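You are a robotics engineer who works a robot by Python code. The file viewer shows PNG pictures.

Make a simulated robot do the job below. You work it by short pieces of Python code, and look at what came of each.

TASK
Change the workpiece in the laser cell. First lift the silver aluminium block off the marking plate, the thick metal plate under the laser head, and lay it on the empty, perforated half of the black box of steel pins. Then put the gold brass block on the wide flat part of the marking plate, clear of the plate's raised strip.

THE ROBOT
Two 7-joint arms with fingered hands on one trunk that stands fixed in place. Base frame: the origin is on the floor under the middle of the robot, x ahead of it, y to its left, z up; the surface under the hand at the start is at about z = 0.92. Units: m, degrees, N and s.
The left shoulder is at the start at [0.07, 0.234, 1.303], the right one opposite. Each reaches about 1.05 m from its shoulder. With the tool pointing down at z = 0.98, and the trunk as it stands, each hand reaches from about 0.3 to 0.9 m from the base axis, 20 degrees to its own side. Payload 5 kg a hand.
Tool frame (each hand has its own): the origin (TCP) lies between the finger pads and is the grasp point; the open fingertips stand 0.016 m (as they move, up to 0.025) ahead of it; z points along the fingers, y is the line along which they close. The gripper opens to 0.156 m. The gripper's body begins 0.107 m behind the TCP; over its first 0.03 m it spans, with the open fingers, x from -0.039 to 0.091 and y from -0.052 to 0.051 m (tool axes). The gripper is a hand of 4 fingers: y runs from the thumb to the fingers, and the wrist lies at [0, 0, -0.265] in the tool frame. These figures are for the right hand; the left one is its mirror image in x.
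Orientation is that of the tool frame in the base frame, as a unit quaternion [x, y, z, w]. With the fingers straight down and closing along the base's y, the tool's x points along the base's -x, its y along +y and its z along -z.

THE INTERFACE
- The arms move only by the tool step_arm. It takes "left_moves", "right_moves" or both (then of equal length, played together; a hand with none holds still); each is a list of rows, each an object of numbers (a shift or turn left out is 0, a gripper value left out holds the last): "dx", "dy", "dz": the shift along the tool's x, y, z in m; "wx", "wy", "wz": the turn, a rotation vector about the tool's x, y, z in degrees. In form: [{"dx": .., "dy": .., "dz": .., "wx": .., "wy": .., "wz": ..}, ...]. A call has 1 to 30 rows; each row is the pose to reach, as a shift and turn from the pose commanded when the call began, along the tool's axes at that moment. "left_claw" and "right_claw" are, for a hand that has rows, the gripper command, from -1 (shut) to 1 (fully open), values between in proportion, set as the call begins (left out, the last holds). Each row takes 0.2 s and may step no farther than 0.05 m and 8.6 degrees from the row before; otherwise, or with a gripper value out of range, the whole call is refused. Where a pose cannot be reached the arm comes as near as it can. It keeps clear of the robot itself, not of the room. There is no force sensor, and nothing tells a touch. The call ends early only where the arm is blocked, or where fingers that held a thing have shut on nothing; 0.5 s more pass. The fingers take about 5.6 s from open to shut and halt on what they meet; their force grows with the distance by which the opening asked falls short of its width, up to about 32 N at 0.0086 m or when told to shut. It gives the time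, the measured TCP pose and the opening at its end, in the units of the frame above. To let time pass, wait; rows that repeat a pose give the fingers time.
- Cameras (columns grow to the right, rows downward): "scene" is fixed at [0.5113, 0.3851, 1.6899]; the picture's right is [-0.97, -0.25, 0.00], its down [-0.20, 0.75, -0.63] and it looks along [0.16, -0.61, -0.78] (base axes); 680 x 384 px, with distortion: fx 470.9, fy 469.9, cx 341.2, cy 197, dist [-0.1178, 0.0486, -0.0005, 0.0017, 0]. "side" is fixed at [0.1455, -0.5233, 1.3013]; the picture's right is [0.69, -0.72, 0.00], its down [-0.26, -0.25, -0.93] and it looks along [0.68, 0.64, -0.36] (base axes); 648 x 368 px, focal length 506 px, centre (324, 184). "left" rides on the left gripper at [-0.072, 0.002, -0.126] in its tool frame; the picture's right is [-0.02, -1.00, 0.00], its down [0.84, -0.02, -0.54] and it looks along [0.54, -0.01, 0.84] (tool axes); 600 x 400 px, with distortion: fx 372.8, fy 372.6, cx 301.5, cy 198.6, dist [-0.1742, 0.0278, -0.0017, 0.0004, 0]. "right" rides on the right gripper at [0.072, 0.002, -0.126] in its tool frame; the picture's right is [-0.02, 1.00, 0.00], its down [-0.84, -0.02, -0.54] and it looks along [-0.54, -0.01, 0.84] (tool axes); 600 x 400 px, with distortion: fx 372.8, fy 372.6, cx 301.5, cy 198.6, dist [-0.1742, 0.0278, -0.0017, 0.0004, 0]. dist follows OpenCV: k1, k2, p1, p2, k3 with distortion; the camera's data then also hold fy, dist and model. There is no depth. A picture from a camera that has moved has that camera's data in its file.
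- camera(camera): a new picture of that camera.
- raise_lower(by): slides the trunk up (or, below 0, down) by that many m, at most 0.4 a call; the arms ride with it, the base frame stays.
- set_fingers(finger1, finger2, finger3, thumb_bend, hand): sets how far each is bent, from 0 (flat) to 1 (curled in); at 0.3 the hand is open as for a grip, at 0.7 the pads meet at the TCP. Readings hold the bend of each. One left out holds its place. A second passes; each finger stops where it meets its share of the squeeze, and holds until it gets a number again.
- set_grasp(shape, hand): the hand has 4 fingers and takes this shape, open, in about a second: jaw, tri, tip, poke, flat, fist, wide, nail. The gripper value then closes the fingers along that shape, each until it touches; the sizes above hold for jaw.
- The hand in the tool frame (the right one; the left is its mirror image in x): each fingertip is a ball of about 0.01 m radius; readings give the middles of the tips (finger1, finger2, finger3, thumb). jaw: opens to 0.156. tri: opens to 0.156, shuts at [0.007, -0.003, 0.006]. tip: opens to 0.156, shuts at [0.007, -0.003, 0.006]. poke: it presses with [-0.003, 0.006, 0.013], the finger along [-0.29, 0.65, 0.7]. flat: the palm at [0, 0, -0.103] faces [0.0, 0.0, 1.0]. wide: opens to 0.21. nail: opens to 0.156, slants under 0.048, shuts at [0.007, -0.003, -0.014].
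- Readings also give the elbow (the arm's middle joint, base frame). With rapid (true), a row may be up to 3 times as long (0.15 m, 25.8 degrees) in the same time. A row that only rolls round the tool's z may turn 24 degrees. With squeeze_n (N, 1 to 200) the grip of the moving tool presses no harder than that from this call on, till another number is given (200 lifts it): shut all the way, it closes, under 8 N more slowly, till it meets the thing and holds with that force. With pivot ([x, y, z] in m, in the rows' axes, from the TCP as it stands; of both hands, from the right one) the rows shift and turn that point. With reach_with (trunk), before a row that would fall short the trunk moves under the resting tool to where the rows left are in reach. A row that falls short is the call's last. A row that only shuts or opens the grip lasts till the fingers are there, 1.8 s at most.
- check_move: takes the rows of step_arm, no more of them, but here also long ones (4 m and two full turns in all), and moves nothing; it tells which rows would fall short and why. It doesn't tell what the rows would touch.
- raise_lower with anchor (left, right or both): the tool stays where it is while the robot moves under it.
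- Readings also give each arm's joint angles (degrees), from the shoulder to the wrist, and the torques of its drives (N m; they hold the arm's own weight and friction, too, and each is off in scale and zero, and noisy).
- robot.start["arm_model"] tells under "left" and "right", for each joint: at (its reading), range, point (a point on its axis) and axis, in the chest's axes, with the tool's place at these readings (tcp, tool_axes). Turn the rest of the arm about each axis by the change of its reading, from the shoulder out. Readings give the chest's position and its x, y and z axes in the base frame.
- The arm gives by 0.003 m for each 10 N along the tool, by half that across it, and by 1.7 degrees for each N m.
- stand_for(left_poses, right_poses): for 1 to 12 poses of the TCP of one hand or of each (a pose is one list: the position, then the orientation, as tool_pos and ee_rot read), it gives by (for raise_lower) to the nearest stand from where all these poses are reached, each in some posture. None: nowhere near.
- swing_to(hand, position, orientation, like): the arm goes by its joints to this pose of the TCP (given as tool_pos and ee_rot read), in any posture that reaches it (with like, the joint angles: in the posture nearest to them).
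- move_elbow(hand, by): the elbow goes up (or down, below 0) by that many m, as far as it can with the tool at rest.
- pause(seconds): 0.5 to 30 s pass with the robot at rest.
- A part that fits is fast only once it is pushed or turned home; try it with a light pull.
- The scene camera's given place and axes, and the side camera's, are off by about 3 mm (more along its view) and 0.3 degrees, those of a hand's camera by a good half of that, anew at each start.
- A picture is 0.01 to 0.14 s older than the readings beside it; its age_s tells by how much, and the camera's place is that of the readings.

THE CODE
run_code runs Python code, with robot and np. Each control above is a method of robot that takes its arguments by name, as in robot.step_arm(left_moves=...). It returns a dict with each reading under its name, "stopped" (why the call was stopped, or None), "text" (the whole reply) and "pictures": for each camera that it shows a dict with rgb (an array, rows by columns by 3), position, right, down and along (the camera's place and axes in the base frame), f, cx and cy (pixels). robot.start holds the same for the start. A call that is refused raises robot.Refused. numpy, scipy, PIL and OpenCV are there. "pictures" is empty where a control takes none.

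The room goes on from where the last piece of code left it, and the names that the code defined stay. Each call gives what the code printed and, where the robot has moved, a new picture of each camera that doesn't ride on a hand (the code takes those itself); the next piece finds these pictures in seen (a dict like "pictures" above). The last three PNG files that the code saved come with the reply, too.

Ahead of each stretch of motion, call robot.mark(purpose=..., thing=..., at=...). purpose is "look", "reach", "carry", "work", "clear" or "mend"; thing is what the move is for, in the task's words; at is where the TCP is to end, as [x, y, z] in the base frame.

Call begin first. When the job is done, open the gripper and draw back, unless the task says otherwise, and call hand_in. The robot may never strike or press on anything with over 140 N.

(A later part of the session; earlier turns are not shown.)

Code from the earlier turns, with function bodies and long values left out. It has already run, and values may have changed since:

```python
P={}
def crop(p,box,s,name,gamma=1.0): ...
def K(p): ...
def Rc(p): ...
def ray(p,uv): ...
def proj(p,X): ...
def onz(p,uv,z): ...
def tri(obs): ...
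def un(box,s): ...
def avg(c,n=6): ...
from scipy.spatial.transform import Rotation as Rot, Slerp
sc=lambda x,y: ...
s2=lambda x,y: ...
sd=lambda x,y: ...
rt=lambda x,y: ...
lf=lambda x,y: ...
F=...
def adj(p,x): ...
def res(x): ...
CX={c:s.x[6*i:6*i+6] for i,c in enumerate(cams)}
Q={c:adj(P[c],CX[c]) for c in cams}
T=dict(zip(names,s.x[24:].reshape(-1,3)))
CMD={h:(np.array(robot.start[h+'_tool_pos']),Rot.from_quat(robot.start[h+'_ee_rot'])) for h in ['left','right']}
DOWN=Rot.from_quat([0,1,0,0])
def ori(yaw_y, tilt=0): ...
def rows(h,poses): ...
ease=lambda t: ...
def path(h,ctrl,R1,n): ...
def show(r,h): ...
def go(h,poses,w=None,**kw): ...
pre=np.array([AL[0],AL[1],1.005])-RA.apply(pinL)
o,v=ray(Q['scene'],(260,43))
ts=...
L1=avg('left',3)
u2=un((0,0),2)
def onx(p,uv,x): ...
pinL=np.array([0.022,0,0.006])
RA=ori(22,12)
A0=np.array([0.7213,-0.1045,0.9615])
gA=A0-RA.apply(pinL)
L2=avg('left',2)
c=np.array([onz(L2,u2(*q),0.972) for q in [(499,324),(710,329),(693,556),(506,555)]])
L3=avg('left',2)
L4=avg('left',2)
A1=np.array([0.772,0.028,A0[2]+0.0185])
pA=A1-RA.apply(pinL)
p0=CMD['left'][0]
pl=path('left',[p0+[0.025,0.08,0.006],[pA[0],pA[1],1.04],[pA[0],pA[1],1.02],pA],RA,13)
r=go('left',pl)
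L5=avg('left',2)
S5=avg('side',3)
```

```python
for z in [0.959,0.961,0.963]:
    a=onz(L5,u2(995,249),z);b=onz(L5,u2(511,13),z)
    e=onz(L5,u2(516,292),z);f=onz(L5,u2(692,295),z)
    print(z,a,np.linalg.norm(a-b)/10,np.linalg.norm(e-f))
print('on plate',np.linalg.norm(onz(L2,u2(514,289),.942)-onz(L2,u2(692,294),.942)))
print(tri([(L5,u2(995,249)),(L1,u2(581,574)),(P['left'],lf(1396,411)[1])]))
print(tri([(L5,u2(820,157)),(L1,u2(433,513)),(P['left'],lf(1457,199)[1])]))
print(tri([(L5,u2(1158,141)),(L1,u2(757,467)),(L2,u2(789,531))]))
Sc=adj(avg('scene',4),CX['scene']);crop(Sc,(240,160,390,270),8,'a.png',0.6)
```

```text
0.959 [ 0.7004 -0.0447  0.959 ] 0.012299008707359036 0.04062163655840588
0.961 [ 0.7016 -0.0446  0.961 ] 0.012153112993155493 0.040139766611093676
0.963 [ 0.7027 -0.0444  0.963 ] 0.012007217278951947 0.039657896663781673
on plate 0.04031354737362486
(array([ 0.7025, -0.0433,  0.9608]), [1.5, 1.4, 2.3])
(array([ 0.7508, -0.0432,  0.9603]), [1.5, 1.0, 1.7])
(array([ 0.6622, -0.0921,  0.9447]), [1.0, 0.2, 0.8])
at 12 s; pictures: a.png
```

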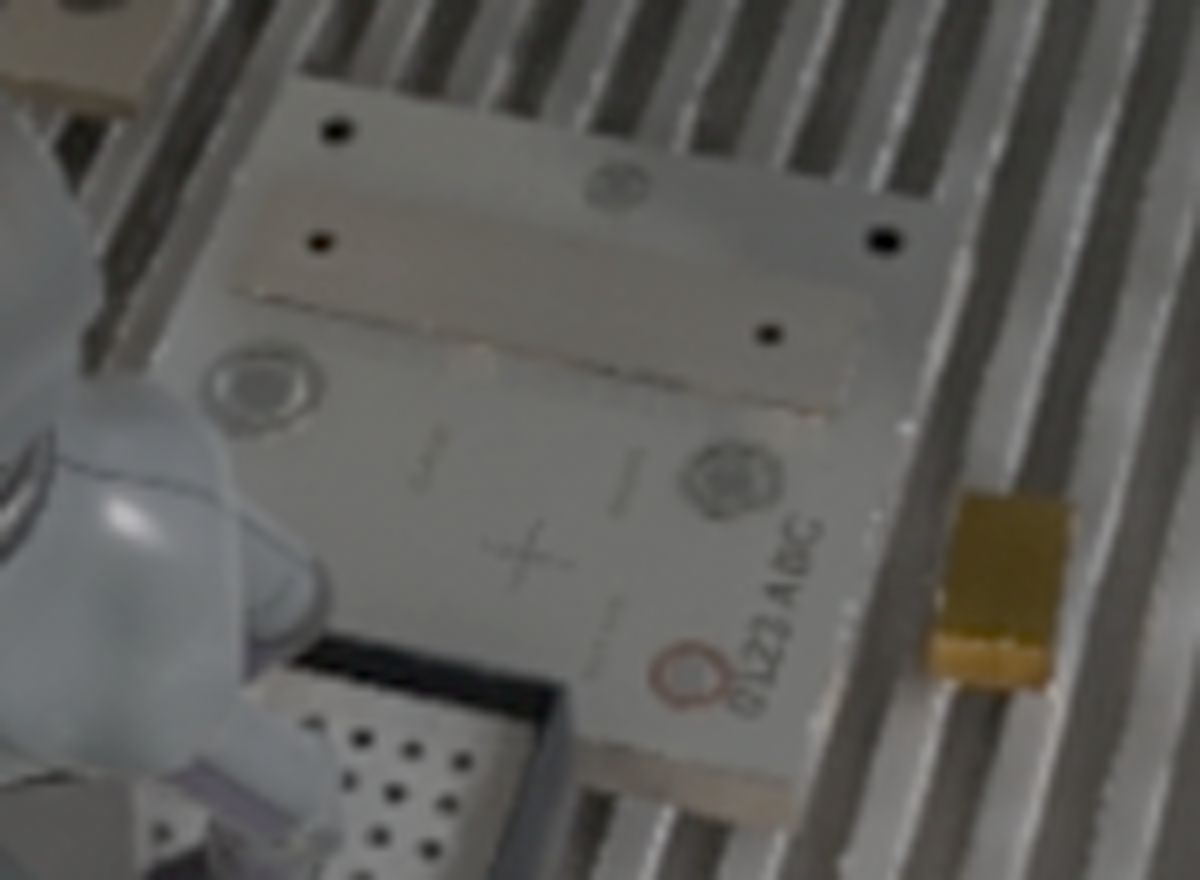

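```python
print('cross',onz(Sc,un((240,160),8)(527,555),0.942),'strip edge',onz(Sc,un((240,160),8)(828,420),0.942),onz(Sc,un((240,160),8)(232,295),0.942))
endL=np.array([0.755,0.105,1.085])
robot.mark(purpose='clear',thing='silver aluminium block',at=endL.tolist())
r=go('left',[CMD['left']],w=0.06)
assert r['left_width']>0.052
r=go('left',path('left',[pA+[0,0,0.06],pA+[0,0.01,0.09],endL],RA,10))
crop(avg('side',2),(280,130,420,270),7,'b.png',0.7)
crop(avg('scene',2),(400,0,600,200),5,'a.png',0.6)
```

```text
cross [ 0.7118 -0.1115  0.942 ] strip edge [ 0.6514 -0.1701  0.942 ] [ 0.8098 -0.1702  0.942 ]
stopped None
clock 13.9
left_tool_pos [0.7799, 0.0083, 0.9883]
left_ee_rot [0.555, 0.825, -0.06, 0.087]
left_width 0.0591
left_bend [0.55, 0.55, 0.55, 0.55]
left_fingertips [[-0.0223, 0.0393, 0.006], [0.0225, 0.0398, 0.006], [0.0217, -0.0387, 0.006], [-0.0213, -0.0393, 0.0072]]
left_joint angles [85.7, 17.4, -91.9, 48.2, -83.3, 75.3, -128.2]
left_joint torques [33.46, 0.66, 12.1, 1.64, 1.34, -0.12, -0.11]
left_elbow [0.4165, 0.3054, 1.2761]
chest position [-0.0005, 0.0008, 1.304]
tips world
 [[ 0.825   0.0017  0.987 ]
 [ 0.8089  0.0425  0.9776]
 [ 0.7365  0.0122  0.978 ]
 [ 0.7519 -0.0272  0.9858]] 
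cmd [0.7796 0.0092 0.9904]
stopped None
clock 16.3
left_tool_pos [0.755, 0.1044, 1.0843]
left_ee_rot [0.554, 0.825, -0.061, 0.089]
left_width 0.0592
left_bend [0.55, 0.55, 0.55, 0.55]
left_fingertips [[-0.0223, 0.0393, 0.006], [0.0225, 0.0398, 0.006], [0.0217, -0.0387, 0.006], [-0.0213, -0.0393, 0.0072]]
left_joint angles [91.8, 32.7, -88.8, 62.2, -82.0, 83.0, -128.6]
left_joint torques [31.68, 0.38, 13.74, 0.85, 1.47, -0.06, -0.2]
left_elbow [0.3842, 0.3959, 1.3162]
chest position [-0.0005, 0.001, 1.304]
tips world
 [[0.8001 0.0979 1.0831]
 [0.784  0.1386 1.0735]
 [0.7116 0.1082 1.0739]
 [0.7271 0.0688 1.0819]] 
cmd [0.755 0.105 1.085]
at 16 s; pictures: scene, side, b.png, a.png
```

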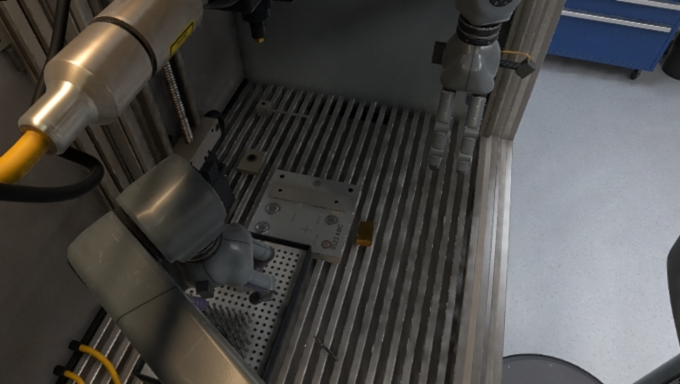

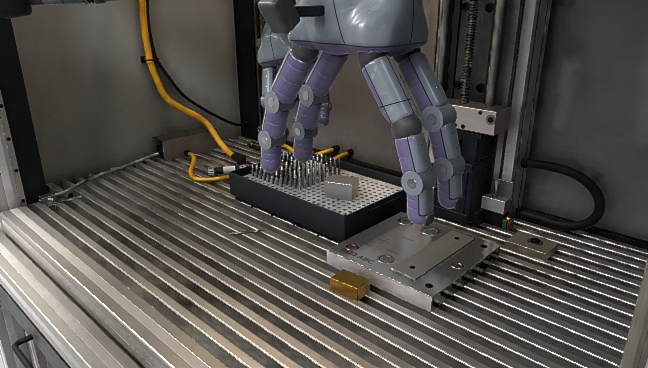

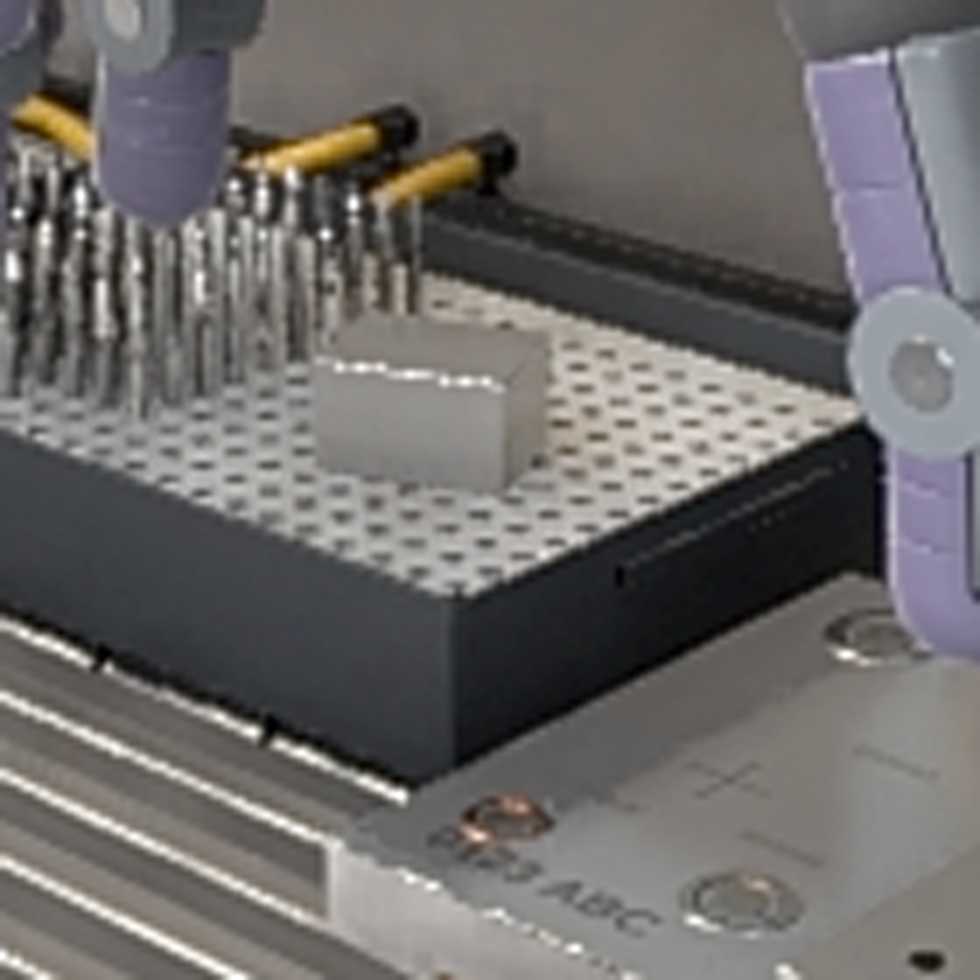

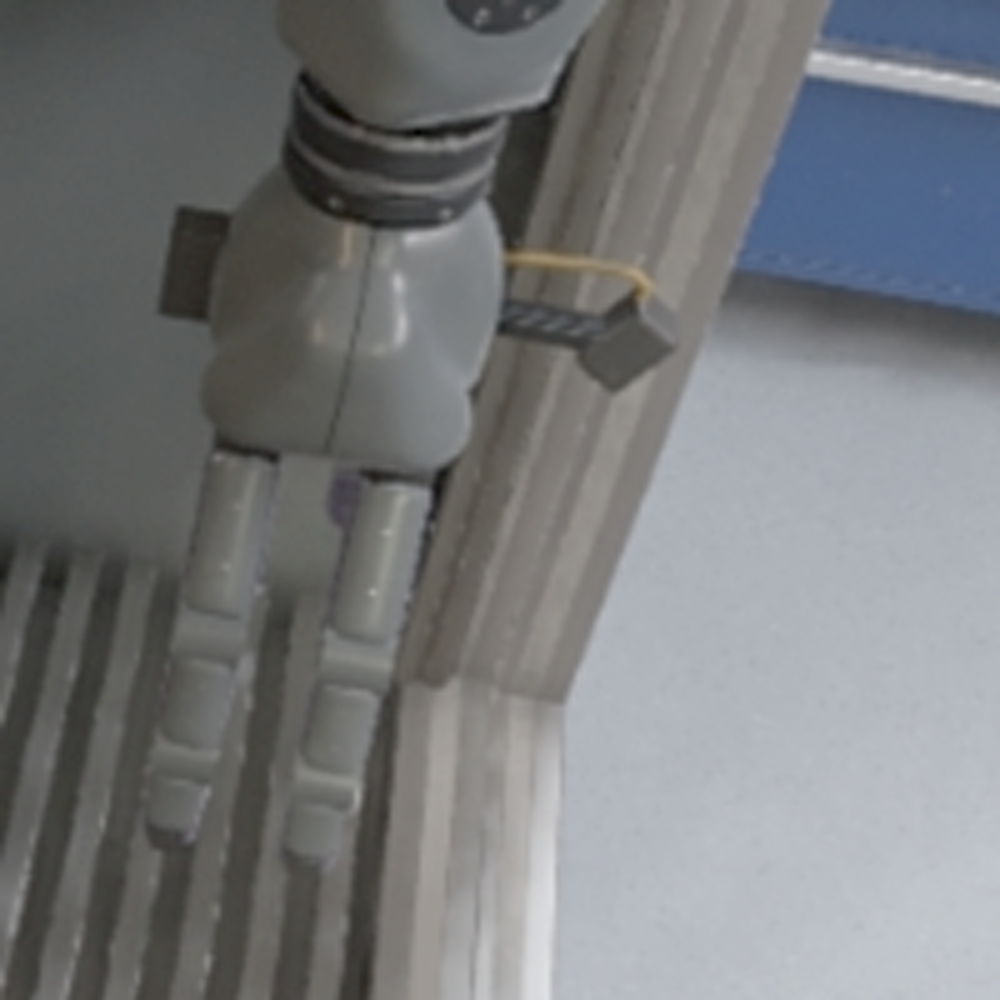

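```python
u=un((400,0),5)
for q in [(568,705),(458,675),(440,688),(405,680)]: print('post',onz(Q['scene'],u(*q),0.92),onz(Q['scene'],u(*q),0.93))
# post edge seen by the side camera
for q in [(622,366),(647,250)]:
    o_,v_=ray(Q['side'],q);print('side',[ (o_+v_*(x-o_[0])/v_[0]) for x in (0.335,0.38,0.41)])
AM=robot.start['arm_model'];CH=np.array([0,0.0005,1.3035])
def fk(h,q):
    m=AM[h];R=np.eye(3);t=np.zeros(3);pts=[];ax=[]
    for i in range(7):
        p=R@m['point'][i]+t;a=R@m['axis'][i];pts.append(p+CH);ax.append(a)
        Ri=Rot.from_rotvec(a*np.radians(q[i]-m['at'][i])).as_matrix()
        R=Ri@R;t=Ri@(t-p)+p
    return R@m['tcp']+t+CH,R@np.array(m['tool_axes']).T,np.array(pts),np.array(ax)
def ik(h,q,p,Rt):
    q=np.array(q,float)
    for _ in range(60):
        x,R,pts,ax=fk(h,q)
        e=np.r_[p-x,(Rt*Rot.from_matrix(R).inv()).as_rotvec()]
        J=np.vstack([np.cross(ax,x-pts).T,ax.T])
        q+=np.degrees(np.linalg.pinv(J)@e)*0.3
    return q
q=AM['left']['at'];p0=np.array(robot.start['left_tool_pos'])
S=Slerp([0,1],Rot.concatenate([DOWN,ori(23,18)]))
for t in np.linspace(0,1,10): q=ik('left',q,p0+(pre-p0)*t,S(t))
print('left sim',q,fk('left',q)[2][3])
BR=np.mean([T['brass top '+k] for k in ['near +y','near -y','far +y','far -y']],0);print(BR)
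pinR=np.array([-0.022,0,0.006]);RB=ori(95.5,0)
gB=np.array([BR[0],BR[1],0.9325])-RB.apply(pinR)
q=AM['right']['at'];p0=CMD['right'][0]
for t in np.linspace(0,1,9):
    q=ik('right',q,p0+(gB-p0)*t,RB);pts=fk('right',q)[2];print(q.round(0),pts[3],pts[4])
for p in [gB+[0,0,.04],np.array([.69,-.115,.98])]:
    q=ik('right',q,p,RB);pts=fk('right',q)[2];print(q.round(0),pts[3],pts[4])
```

```text
post [ 0.3177 -0.4957  0.92  ] [ 0.3203 -0.4843  0.93  ]
post [ 0.3705 -0.5026  0.92  ] [ 0.3724 -0.4911  0.93  ]
post [ 0.3785 -0.4911  0.92  ] [ 0.3803 -0.4797  0.93  ]
post [ 0.3953 -0.4922  0.92  ] [ 0.3968 -0.4808  0.93  ]
side [array([ 0.335 , -0.4994,  1.1692]), array([ 0.38  , -0.4935,  1.1377]), array([ 0.41  , -0.4896,  1.1166])]
side [array([ 0.335 , -0.4979,  1.218 ]), array([ 0.38  , -0.4916,  1.1981]), array([ 0.41  , -0.4875,  1.1848])]
left sim [  87.5831   12.3625  -91.0934   56.7248  -83.8628   70.8122 -113.9799] [0.4197 0.2773 1.2882]
[ 0.5992 -0.1406  0.9382]
[-16. 125.  21. 117. -59.  76. 119.] [ 0.1579 -0.5149  1.4968] [ 0.2851 -0.4607  1.4811]
[-22. 128.  22. 116. -59.  72. 120.] [ 0.1812 -0.5025  1.5025] [ 0.3062 -0.4472  1.4763]
[-27. 131.  23. 115. -59.  68. 121.] [ 0.2057 -0.4888  1.5053] [ 0.328  -0.433   1.4695]
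[-32. 134.  25. 113. -59.  64. 122.] [ 0.2308 -0.4741  1.5049] [ 0.3502 -0.418   1.4606]
[-37. 138.  26. 110. -59.  61. 123.] [ 0.2558 -0.4586  1.5012] [ 0.3722 -0.4025  1.4494]
[-42. 141.  27. 108. -59.  58. 124.] [ 0.2802 -0.4424  1.4945] [ 0.3936 -0.3866  1.4362]
[-47. 144.  28. 105. -59.  55. 124.] [ 0.3034 -0.4258  1.4848] [ 0.414  -0.3706  1.421 ]
[-51. 147.  29. 101. -58.  53. 125.] [ 0.3251 -0.4088  1.4723] [ 0.4334 -0.3544  1.4039]
[-56. 150.  30.  98. -58.  51. 125.] [ 0.3451 -0.3917  1.4573] [ 0.4513 -0.3382  1.3851]
[-52. 149.  31.  99. -57.  54. 124.] [ 0.33   -0.3995  1.4743] [ 0.4403 -0.3439  1.4104]
[-63. 159.  37.  74. -49.  61. 114.] [ 0.3811 -0.3412  1.4299] [ 0.5052 -0.2988  1.3834]
at 16 s; pictures: none, as the robot has not moved
```

```python
pinB=np.array([-0.022,0,0.006]);RB=ori(95.5,-10)
preB=np.array([BR[0]-0.001,BR[1]-0.001,0.972])-RB.apply(pinB)
gB=np.array([BR[0]-0.001,BR[1]-0.001,0.934])-RB.apply(pinB)
pl=path('left',[preB+[0.04,0.06,0.085],preB],RB,16)
q=r['left_joint angles']
for p,R in pl:
    q=ik('left',q,p,R);pts=fk('left',q)[2];w=pts[5]
    print(p,w,q.round(0),pts[3],np.min(np.linalg.norm(o+ts[:,None]*v-w,axis=1)).round(3))
RC=ori(180,-10);pB=np.array([0.716,-0.114,0.956])-RC.apply(pinB)
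S=Slerp([0,1],Rot.concatenate([RB,RC]))
for t in np.linspace(0,1,5):
    q=ik('left',q,gB+(pB-gB)*t+[0,0,.03],S(t));w=fk('left',q)[2][5];print(q.round(0),w,np.min(np.linalg.norm(o+ts[:,None]*v-w,axis=1)).round(3))
print(robot.check_move(left_moves=rows('left',pl+[(gB,RB),(pB,RC)]))['text'])
```

```text
[0.7519 0.1008 1.0846] [0.7317 0.1509 1.3436] [  92.   32.  -89.   62.  -82.   83. -127.] [0.3847 0.3931 1.3153] 0.175
[0.7434 0.089  1.0833] [0.7241 0.1366 1.3429] [  92.   32.  -89.   64.  -83.   83. -123.] [0.3857 0.3909 1.3164] 0.161
[0.7305 0.0713 1.0811] [0.7128 0.115  1.3414] [  93.   31.  -90.   66.  -83.   84. -116.] [0.3879 0.3864 1.3179] 0.143
[0.7145 0.0492 1.0777] [0.6993 0.088  1.339 ] [  93.   30.  -91.   68.  -83.   84. -108.] [0.3913 0.3788 1.3195] 0.123
[0.6965 0.0244 1.0729] [0.6849 0.0577 1.3352] [ 93.  28. -91.  70. -84.  84. -99.] [0.396  0.3678 1.3209] 0.107
[ 0.6778 -0.0015  1.0668] [0.6708 0.0261 1.3298] [ 93.  25. -92.  71. -84.  85. -89.] [0.4015 0.3535 1.3216] 0.1
[ 0.6594 -0.0271  1.0591] [ 0.6579 -0.0052  1.3228] [ 93.  22. -93.  71. -84.  86. -79.] [0.407  0.3368 1.3211] 0.1
[ 0.642  -0.0514  1.05  ] [ 0.6468 -0.0345  1.3141] [ 93.  19. -93.  71. -83.  86. -70.] [0.4121 0.3186 1.3192] 0.107
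[ 0.6263 -0.0735  1.0398] [ 0.6381 -0.0609  1.3039] [ 92.  16. -94.  70. -83.  87. -61.] [0.4163 0.3004 1.3157] 0.118
[ 0.6127 -0.0927  1.0288] [ 0.6316 -0.0835  1.2926] [ 92.  13. -95.  69. -82.  87. -53.] [0.4192 0.2832 1.311 ] 0.129
[ 0.6014 -0.1088  1.0176] [ 0.6273 -0.1019  1.2808] [ 91.  11. -95.  67. -82.  87. -46.] [0.4211 0.2679 1.3054] 0.139
[ 0.5925 -0.1217  1.0067] [ 0.6248 -0.1162  1.2692] [ 90.   9. -96.  65. -81.  88. -40.] [0.4221 0.2551 1.2995] 0.148
[ 0.5859 -0.1314  0.9968] [ 0.6236 -0.1267  1.2587] [ 89.   7. -96.  64. -81.  88. -35.] [0.4224 0.245  1.2939] 0.155
[ 0.5813 -0.1382  0.9889] [ 0.6233 -0.1337  1.2501] [ 88.   6. -97.  63. -80.  88. -31.] [0.4224 0.2378 1.2892] 0.16
[ 0.5786 -0.1422  0.9836] [ 0.6233 -0.1378  1.2444] [ 88.   5. -97.  62. -80.  87. -29.] [0.4223 0.2333 1.286 ] 0.163
[ 0.5776 -0.1436  0.9817] [ 0.6234 -0.1391  1.2423] [ 88.   5. -97.  62. -80.  87. -28.] [0.4222 0.2318 1.2848] 0.165
[ 87.   5. -97.  62. -80.  87. -29.] [ 0.6234 -0.1391  1.2343] 0.169
[ 87.   5. -96.  57. -79.  85. -12.] [ 0.6533 -0.1207  1.2398] 0.143
[ 87.   5. -96.  53. -78.  82.   5.] [ 0.6777 -0.1051  1.2453] 0.124
[ 88.   4. -96.  49. -78.  80.  22.] [ 0.6979 -0.094   1.2508] 0.11
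[ 88.   2. -97.  44. -79.  78.  40.] [ 0.7159 -0.0887  1.2563] 0.099
every row is in reach
left fingertips at the last pose, as now bent (base frame): [[0.676, -0.114, 0.955], [0.676, -0.157, 0.963], [0.754, -0.157, 0.963], [0.754, -0.114, 0.954]]
at 16 s; pictures: scene, side
```

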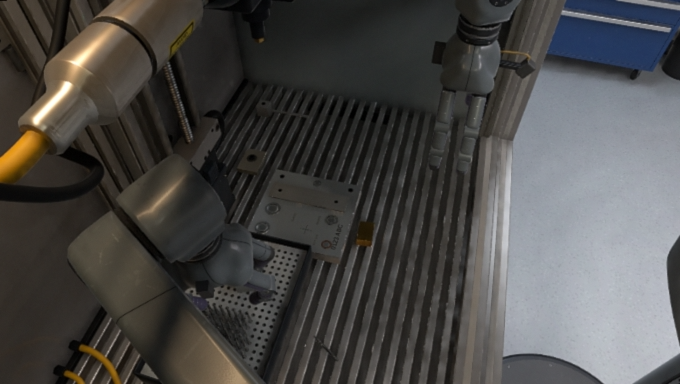

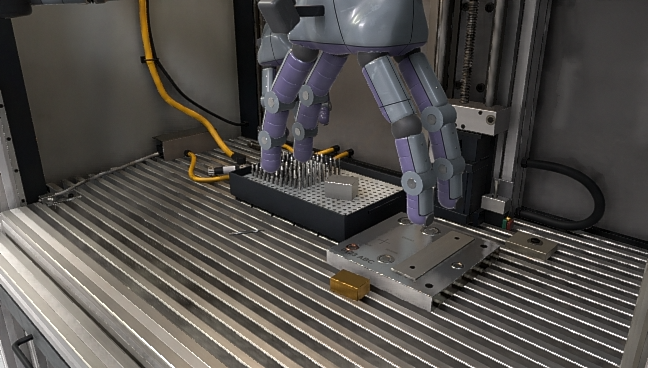

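```python
robot.mark(purpose='reach',thing='gold brass block',at=gB.tolist())
r=go('left',path('left',[preB+[0.04,0.06,0.07],preB],RB,16),w=0.064)
L6=avg('left',3);crop(L6,(0,0,600,400),2,'a.png',0.8)
crop(avg('side',3),(290,200,430,320),7,'b.png',0.7)
```

```text
stopped None
clock 19.9
left_tool_pos [0.5772, -0.1445, 0.9806]
left_ee_rot [-0.046, 0.995, -0.004, -0.088]
left_width 0.0633
left_bend [0.54, 0.54, 0.54, 0.54]
left_fingertips [[-0.0225, 0.0408, 0.0061], [0.0222, 0.0409, 0.0055], [0.0221, -0.0416, 0.0064], [-0.0217, -0.0408, 0.0065]]
left_joint angles [88.2, 4.9, -97.7, 62.0, -79.1, 87.0, -28.5]
left_joint torques [29.33, 1.04, 13.97, 0.94, 1.29, 0.14, -0.2]
left_elbow [0.4227, 0.2284, 1.2895]
chest position [-0.0002, -0.0008, 1.302]
tips world
 [[ 0.5944 -0.1019  0.9707]
 [ 0.5507 -0.1059  0.9791]
 [ 0.5583 -0.188   0.9782]
 [ 0.6011 -0.1833  0.9704]] 
cmd [ 0.5776 -0.1436  0.9817]
at 20 s; pictures: scene, side, a.png, b.png
```

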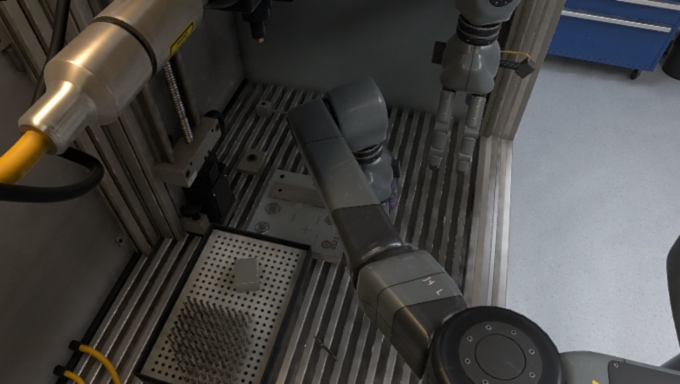

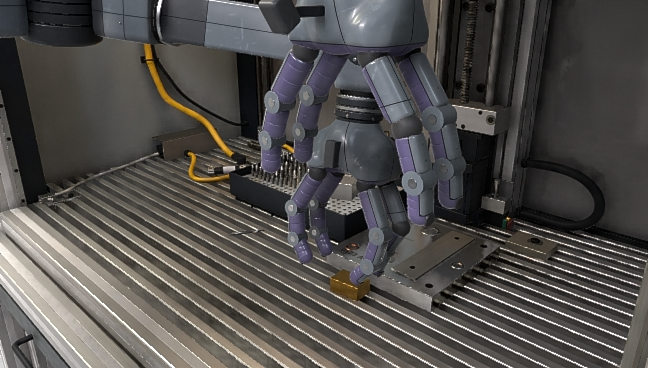

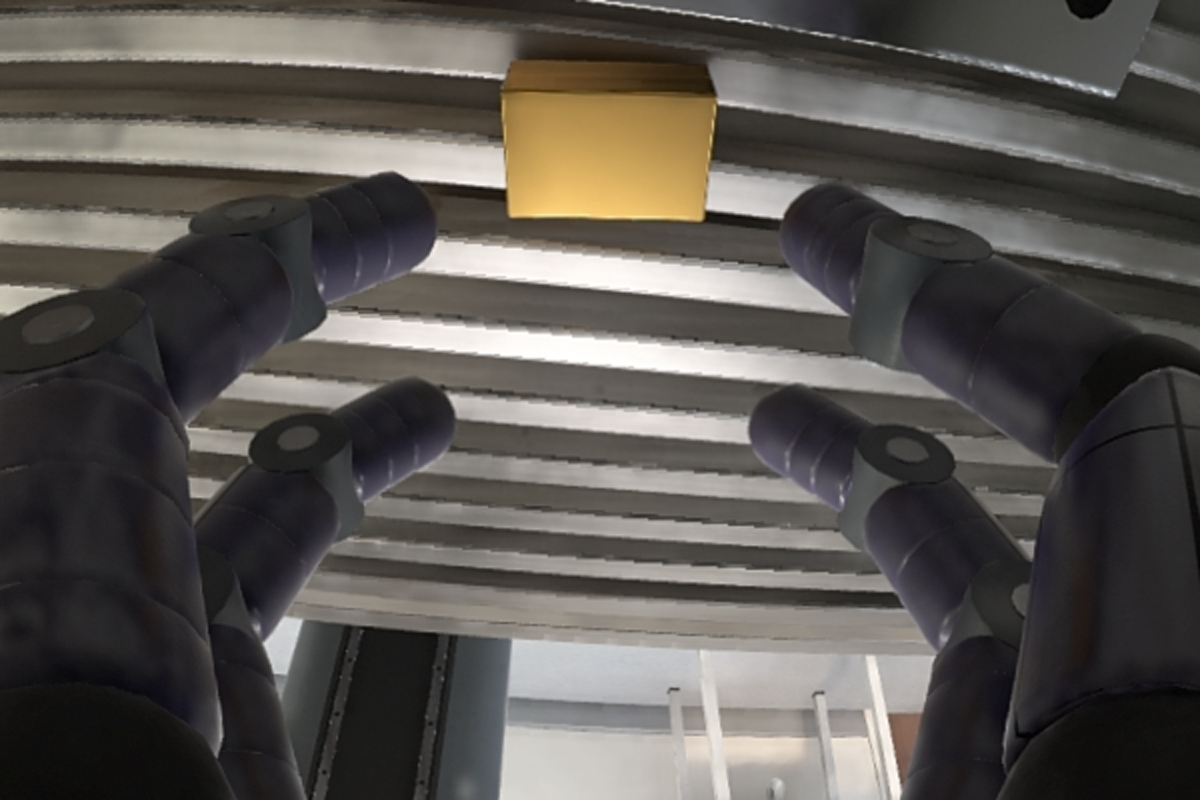

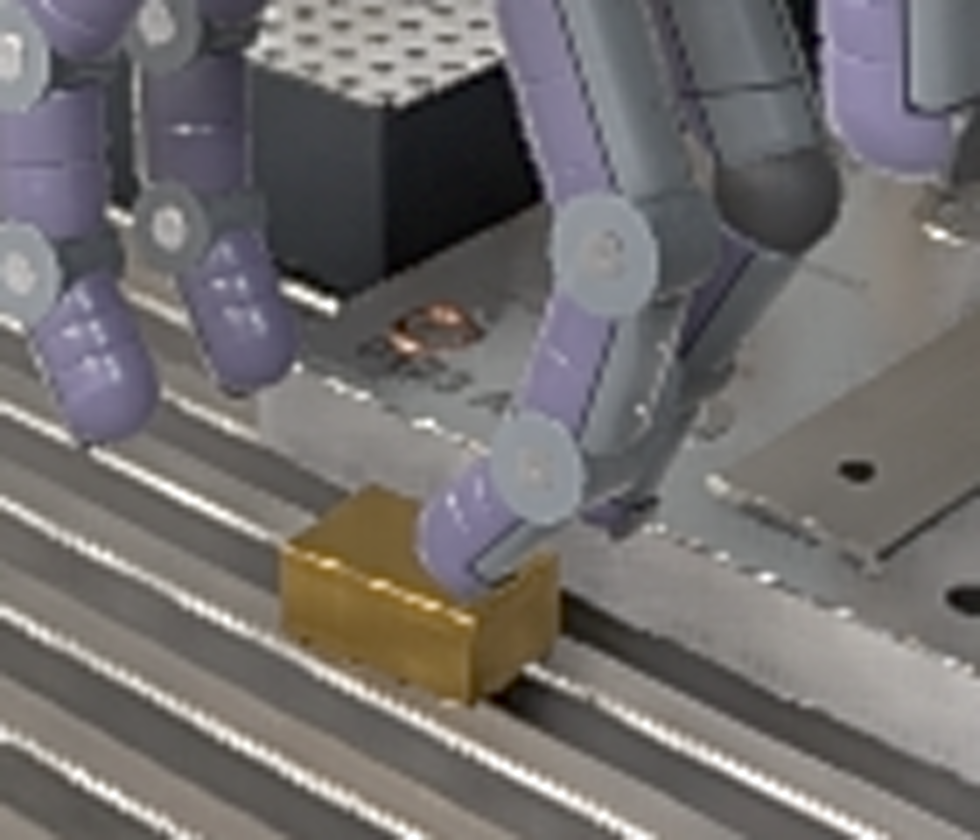

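```python
qs=[(500,92),(718,97),(704,223),(508,218)]
for z in (0.938,0.94):
    c=np.array([onz(L6,u2(*q),z) for q in qs]);print(c,c.mean(0),np.linalg.norm(c[0]-c[1]),np.linalg.norm(c[1]-c[2]),np.degrees(np.arctan2(*(c[0]-c[1]+c[3]-c[2])[[1,0]])))
for q,k in zip(qs,['far +y','far -y','near -y','near +y']): print(tri([(L6,u2(*q))]+[(Q[c_],uv) for c_,uv in F['brass top '+k]]))
u=un((290,200),7)
b=onz(Q['side'],u(470,708),0.92);print('bottom corner',b,'top',onx(Q['side'],u(472,617),b[0]))
print('tips in side',(proj(Q['side'],Rot.from_quat(r['left_ee_rot']).apply(r['left_fingertips'])+r['left_tool_pos'])-[290,200]+.5)*7)
```

```text
[[ 0.6107 -0.1187  0.938 ]
 [ 0.615  -0.1642  0.938 ]
 [ 0.5847 -0.1671  0.938 ]
 [ 0.5806 -0.1216  0.938 ]] [ 0.5978 -0.1429  0.938 ] 0.04567179692118828 0.03041277251371225 95.27440617518008
[[ 0.6115 -0.1189  0.94  ]
 [ 0.6157 -0.1638  0.94  ]
 [ 0.5858 -0.1667  0.94  ]
 [ 0.5818 -0.1218  0.94  ]] [ 0.5987 -0.1428  0.94  ] 0.045077885387752786 0.03001728782562771 95.27440617518013
(array([ 0.6111, -0.1176,  0.9376]), [1.2, 0.7, 0.6, 0.7])
(array([ 0.6153, -0.1619,  0.9385]), [2.2, 1.9, 0.3, 0.8])
(array([ 0.5863, -0.1651,  0.9398]), [1.7, 1.5, 0.5, 1.2])
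(array([ 0.5819, -0.1208,  0.9389]), [1.1, 0.8, 1.2, 1.1])
bottom corner [ 0.5861 -0.1642  0.92  ] top [ 0.5861 -0.1641  0.9398]
tips in side [[260.4811 344.6184]
 [114.6689 392.4845]
 [479.5613 542.747 ]
 [609.8429 480.2597]]
at 20 s; pictures: none, as the robot has not moved
```

```python
r=go('left',path('left',[gB],RB,6))
L7=avg('left',2);crop(L7,(0,0,600,400),2,'c.png',0.8)
assert r['stopped'] is None and abs(r['left_tool_pos'][2]-gB[2])<0.004
r=go('left',[CMD['left']],w=0.033)
L8=avg('left',2);crop(L8,(0,0,600,400),2,'a.png',0.8)
crop(avg('side',3),(290,200,430,320),7,'b.png',0.7)
```

```text
stopped None
clock 21.4
left_tool_pos [0.5755, -0.1453, 0.944]
left_ee_rot [-0.05, 0.995, -0.004, -0.087]
left_width 0.0633
left_bend [0.54, 0.54, 0.54, 0.54]
left_fingertips [[-0.0225, 0.0408, 0.0061], [0.0222, 0.0409, 0.0055], [0.0221, -0.0416, 0.0064], [-0.0217, -0.0408, 0.0065]]
left_joint angles [85.5, 4.3, -99.1, 60.6, -80.5, 84.4, -29.0]
left_joint torques [29.38, -0.18, 13.01, 1.12, 1.24, 0.14, -0.17]
left_elbow [0.4202, 0.227, 1.2709]
chest position [-0.0002, -0.0008, 1.302]
tips world
 [[ 0.5924 -0.1026  0.9341]
 [ 0.5487 -0.1069  0.9425]
 [ 0.5569 -0.189   0.9415]
 [ 0.5997 -0.1839  0.9338]] 
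cmd [ 0.5776 -0.1436  0.9437]
stopped None
clock 22.7
left_tool_pos [0.5756, -0.1454, 0.9436]
left_ee_rot [-0.05, 0.995, -0.004, -0.088]
left_width 0.0333
left_bend [0.6, 0.72, 0.72, 0.6]
left_fingertips [[-0.0219, 0.0301, 0.0059], [0.0224, 0.0072, -0.0012], [0.0216, -0.0064, -0.0016], [-0.0221, -0.028, 0.0062]]
left_joint angles [85.4, 4.3, -99.1, 60.5, -80.4, 84.4, -29.0]
left_joint torques [30.36, -0.57, 13.75, 1.61, 1.4, 0.35, -0.14]
left_elbow [0.4202, 0.227, 1.2709]
chest position [-0.0001, -0.0008, 1.302]
tips world
 [[ 0.593  -0.1134  0.934 ]
 [ 0.5531 -0.1404  0.9487]
 [ 0.5554 -0.1539  0.949 ]
 [ 0.599  -0.1712  0.9336]] 
cmd [ 0.5776 -0.1436  0.9437]
at 23 s; pictures: scene, side, c.png, a.png, b.png
```

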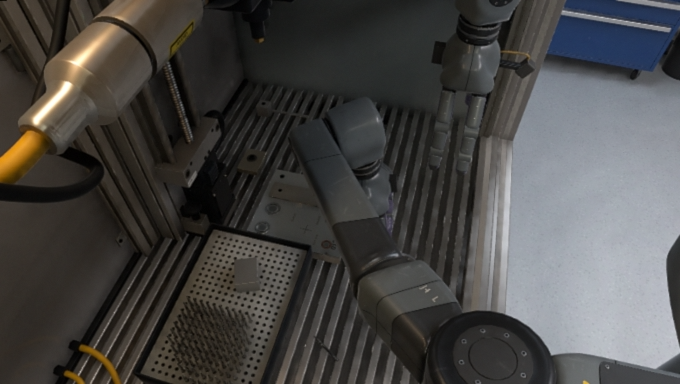

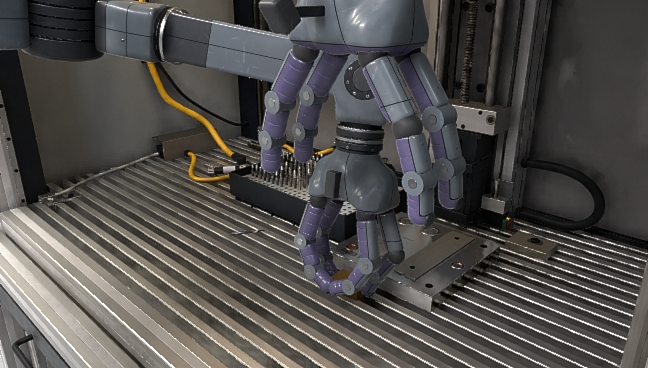

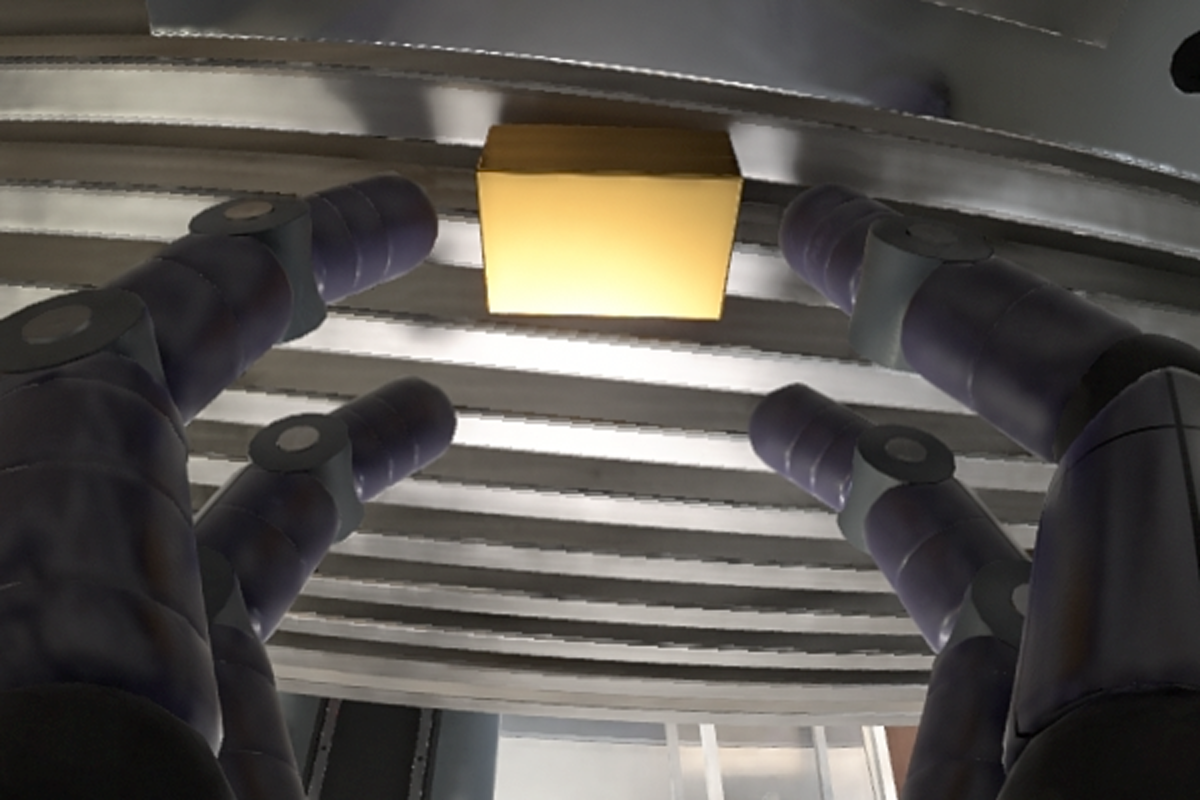

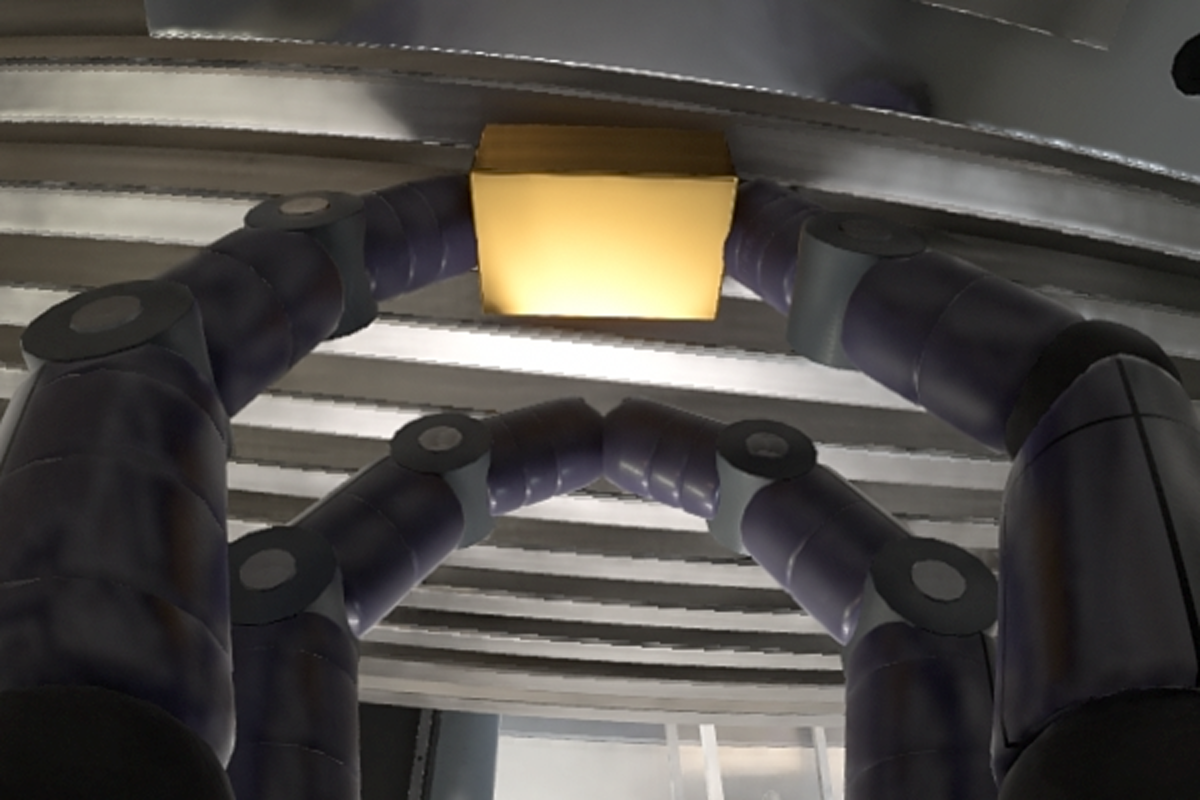

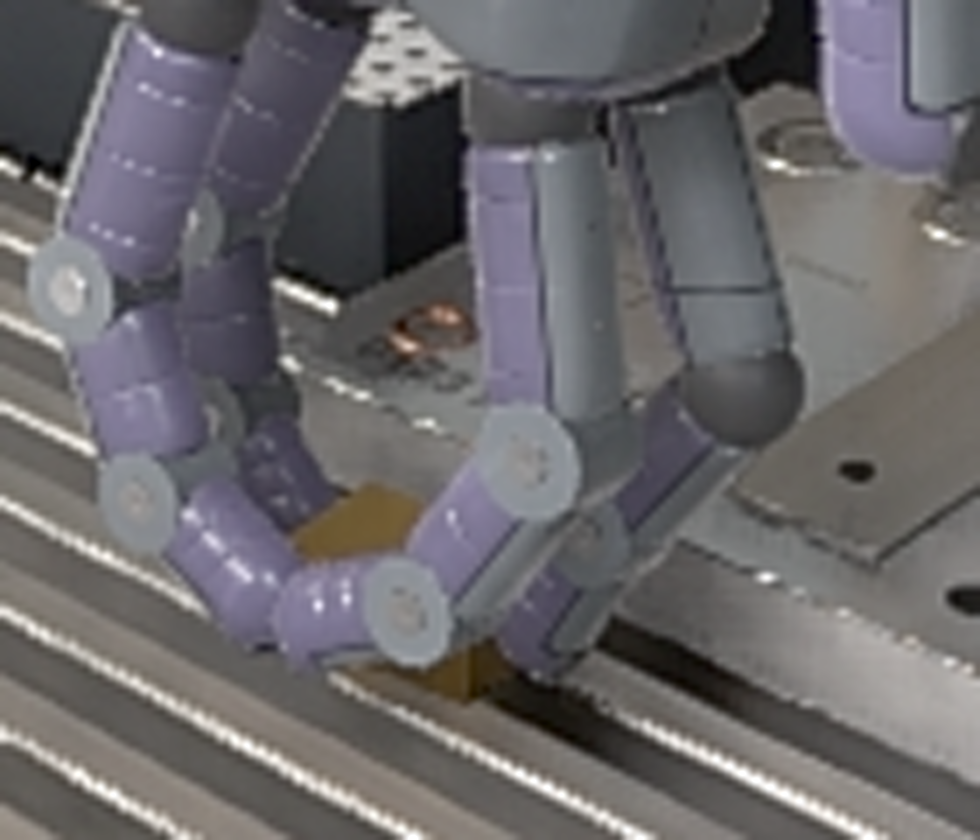

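```python
pB=np.array([0.716,-0.115,0.934+0.0222])-RC.apply(pinB)
robot.mark(purpose='carry',thing='gold brass block',at=pB.tolist())
r=go('left',path('left',[gB+[0,0,0.035],gB+[0.008,0.002,0.046]],RB,6))
L9=avg('left',2);crop(L9,(0,0,600,400),2,'a.png',0.8)
crop(avg('side',3),(290,200,430,320),7,'b.png',0.7)
```

```text
stopped None
clock 24.4
left_tool_pos [0.5848, -0.1423, 0.9889]
left_ee_rot [-0.05, 0.995, -0.004, -0.088]
left_width 0.0341
left_bend [0.59, 0.66, 0.66, 0.61]
left_fingertips [[-0.0221, 0.0311, 0.007], [0.0226, 0.0187, 0.0047], [0.0225, -0.0181, 0.0041], [-0.0225, -0.0293, 0.0064]]
left_joint angles [88.5, 4.7, -97.1, 60.6, -78.9, 87.8, -29.2]
left_joint torques [31.56, 0.78, 14.52, 0.92, 1.54, 0.33, -0.19]
left_elbow [0.4232, 0.23, 1.291]
chest position [0.0001, -0.0009, 1.302]
tips world
 [[ 0.6021 -0.1093  0.9782]
 [ 0.56   -0.126   0.9883]
 [ 0.5639 -0.1626  0.9888]
 [ 0.6087 -0.1693  0.9786]] 
cmd [ 0.5856 -0.1416  0.9897]
at 24 s; pictures: scene, side, a.png, b.png
```

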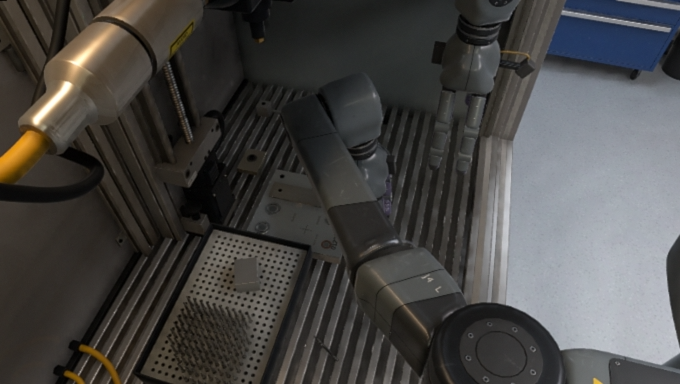

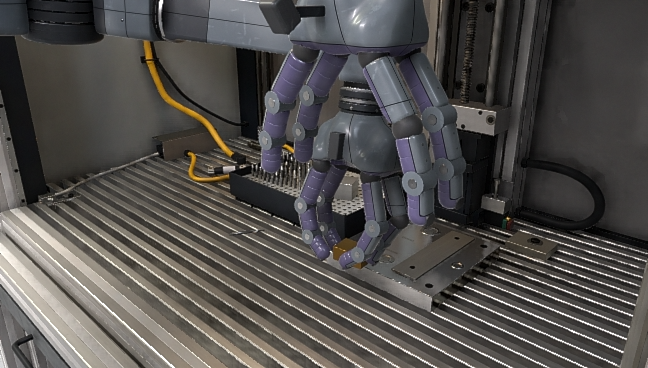

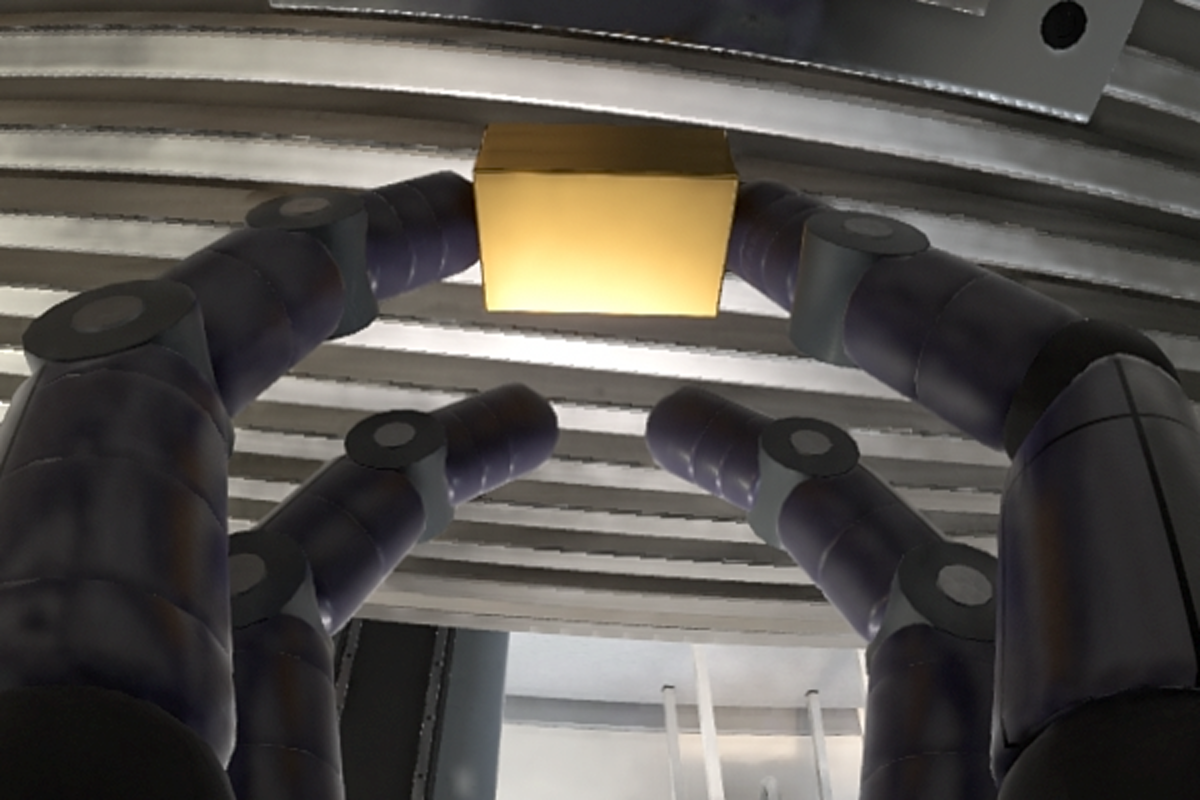

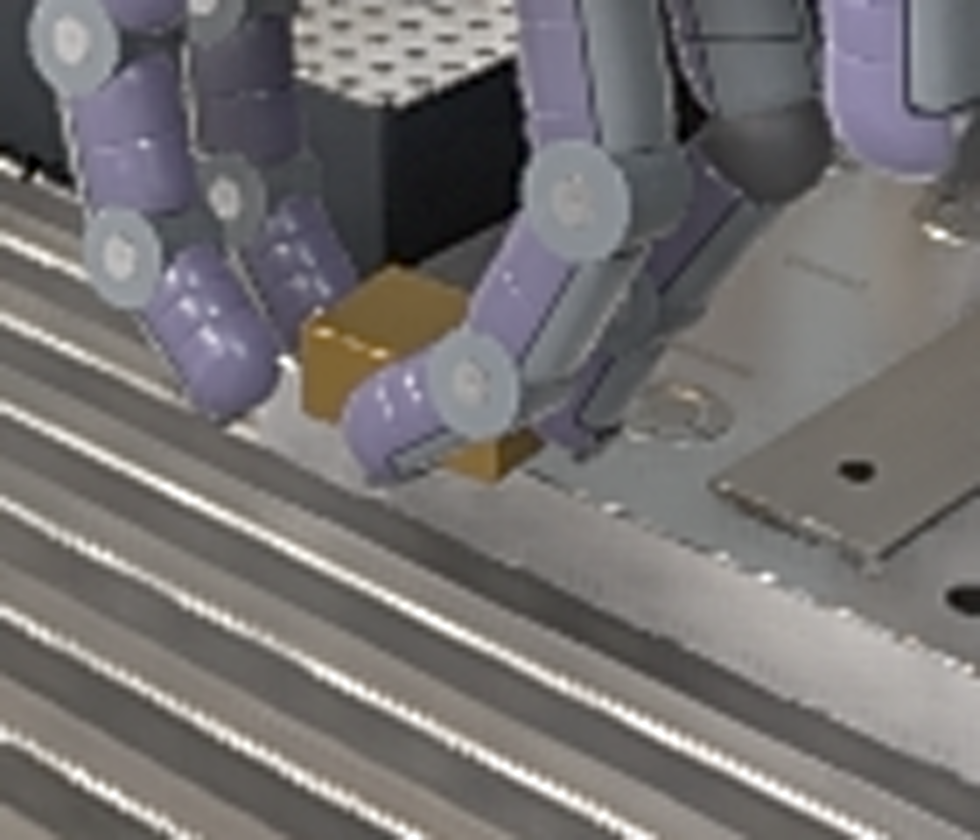

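```python
s0=CMD['left'][0]+RB.apply(pinB);s1=pB+RC.apply(pinB)
C=np.array([s0,s0+[0.06,0.01,0.004],[s1[0],s1[1],0.988],[s1[0],s1[1],0.975],s1])
S=Slerp([0,1],Rot.concatenate([RB,RC]));pl=[];n=18
for i in range(1,n+1):
    t=ease(i/n);B=C.copy()
    while len(B)>1:B=B[:-1]*(1-t)+B[1:]*t
    R=S(min(1,ease(min(1,i/16))));pl.append((B[0]-R.apply(pinB),R))
r=go('left',pl)
L10=avg('left',2);crop(L10,(0,0,600,400),2,'a.png',0.8)
crop(avg('side',3),(320,180,460,300),7,'b.png',0.7)
```

```text
stopped None
clock 28.4
left_tool_pos [0.716, -0.1354, 0.967]
left_ee_rot [-0.704, 0.705, -0.063, -0.062]
left_width 0.0353
left_bend [0.59, 0.67, 0.67, 0.61]
left_fingertips [[-0.022, 0.0295, 0.0057], [0.0225, 0.0173, 0.0029], [0.022, -0.0173, 0.0024], [-0.022, -0.0289, 0.0066]]
left_joint angles [86.2, 1.9, -97.6, 42.9, -79.1, 75.3, 39.4]
left_joint torques [31.59, -0.2, 9.83, 0.79, 1.06, -0.08, -0.16]
left_elbow [0.4222, 0.2126, 1.2751]
chest position [-0.0004, -0.0007, 1.302]
tips world
 [[ 0.6865 -0.1147  0.9575]
 [ 0.6987 -0.158   0.9681]
 [ 0.7333 -0.1575  0.9685]
 [ 0.7449 -0.1149  0.9567]] 
cmd [ 0.716  -0.1356  0.9659]
at 28 s; pictures: scene, side, a.png, b.png
```

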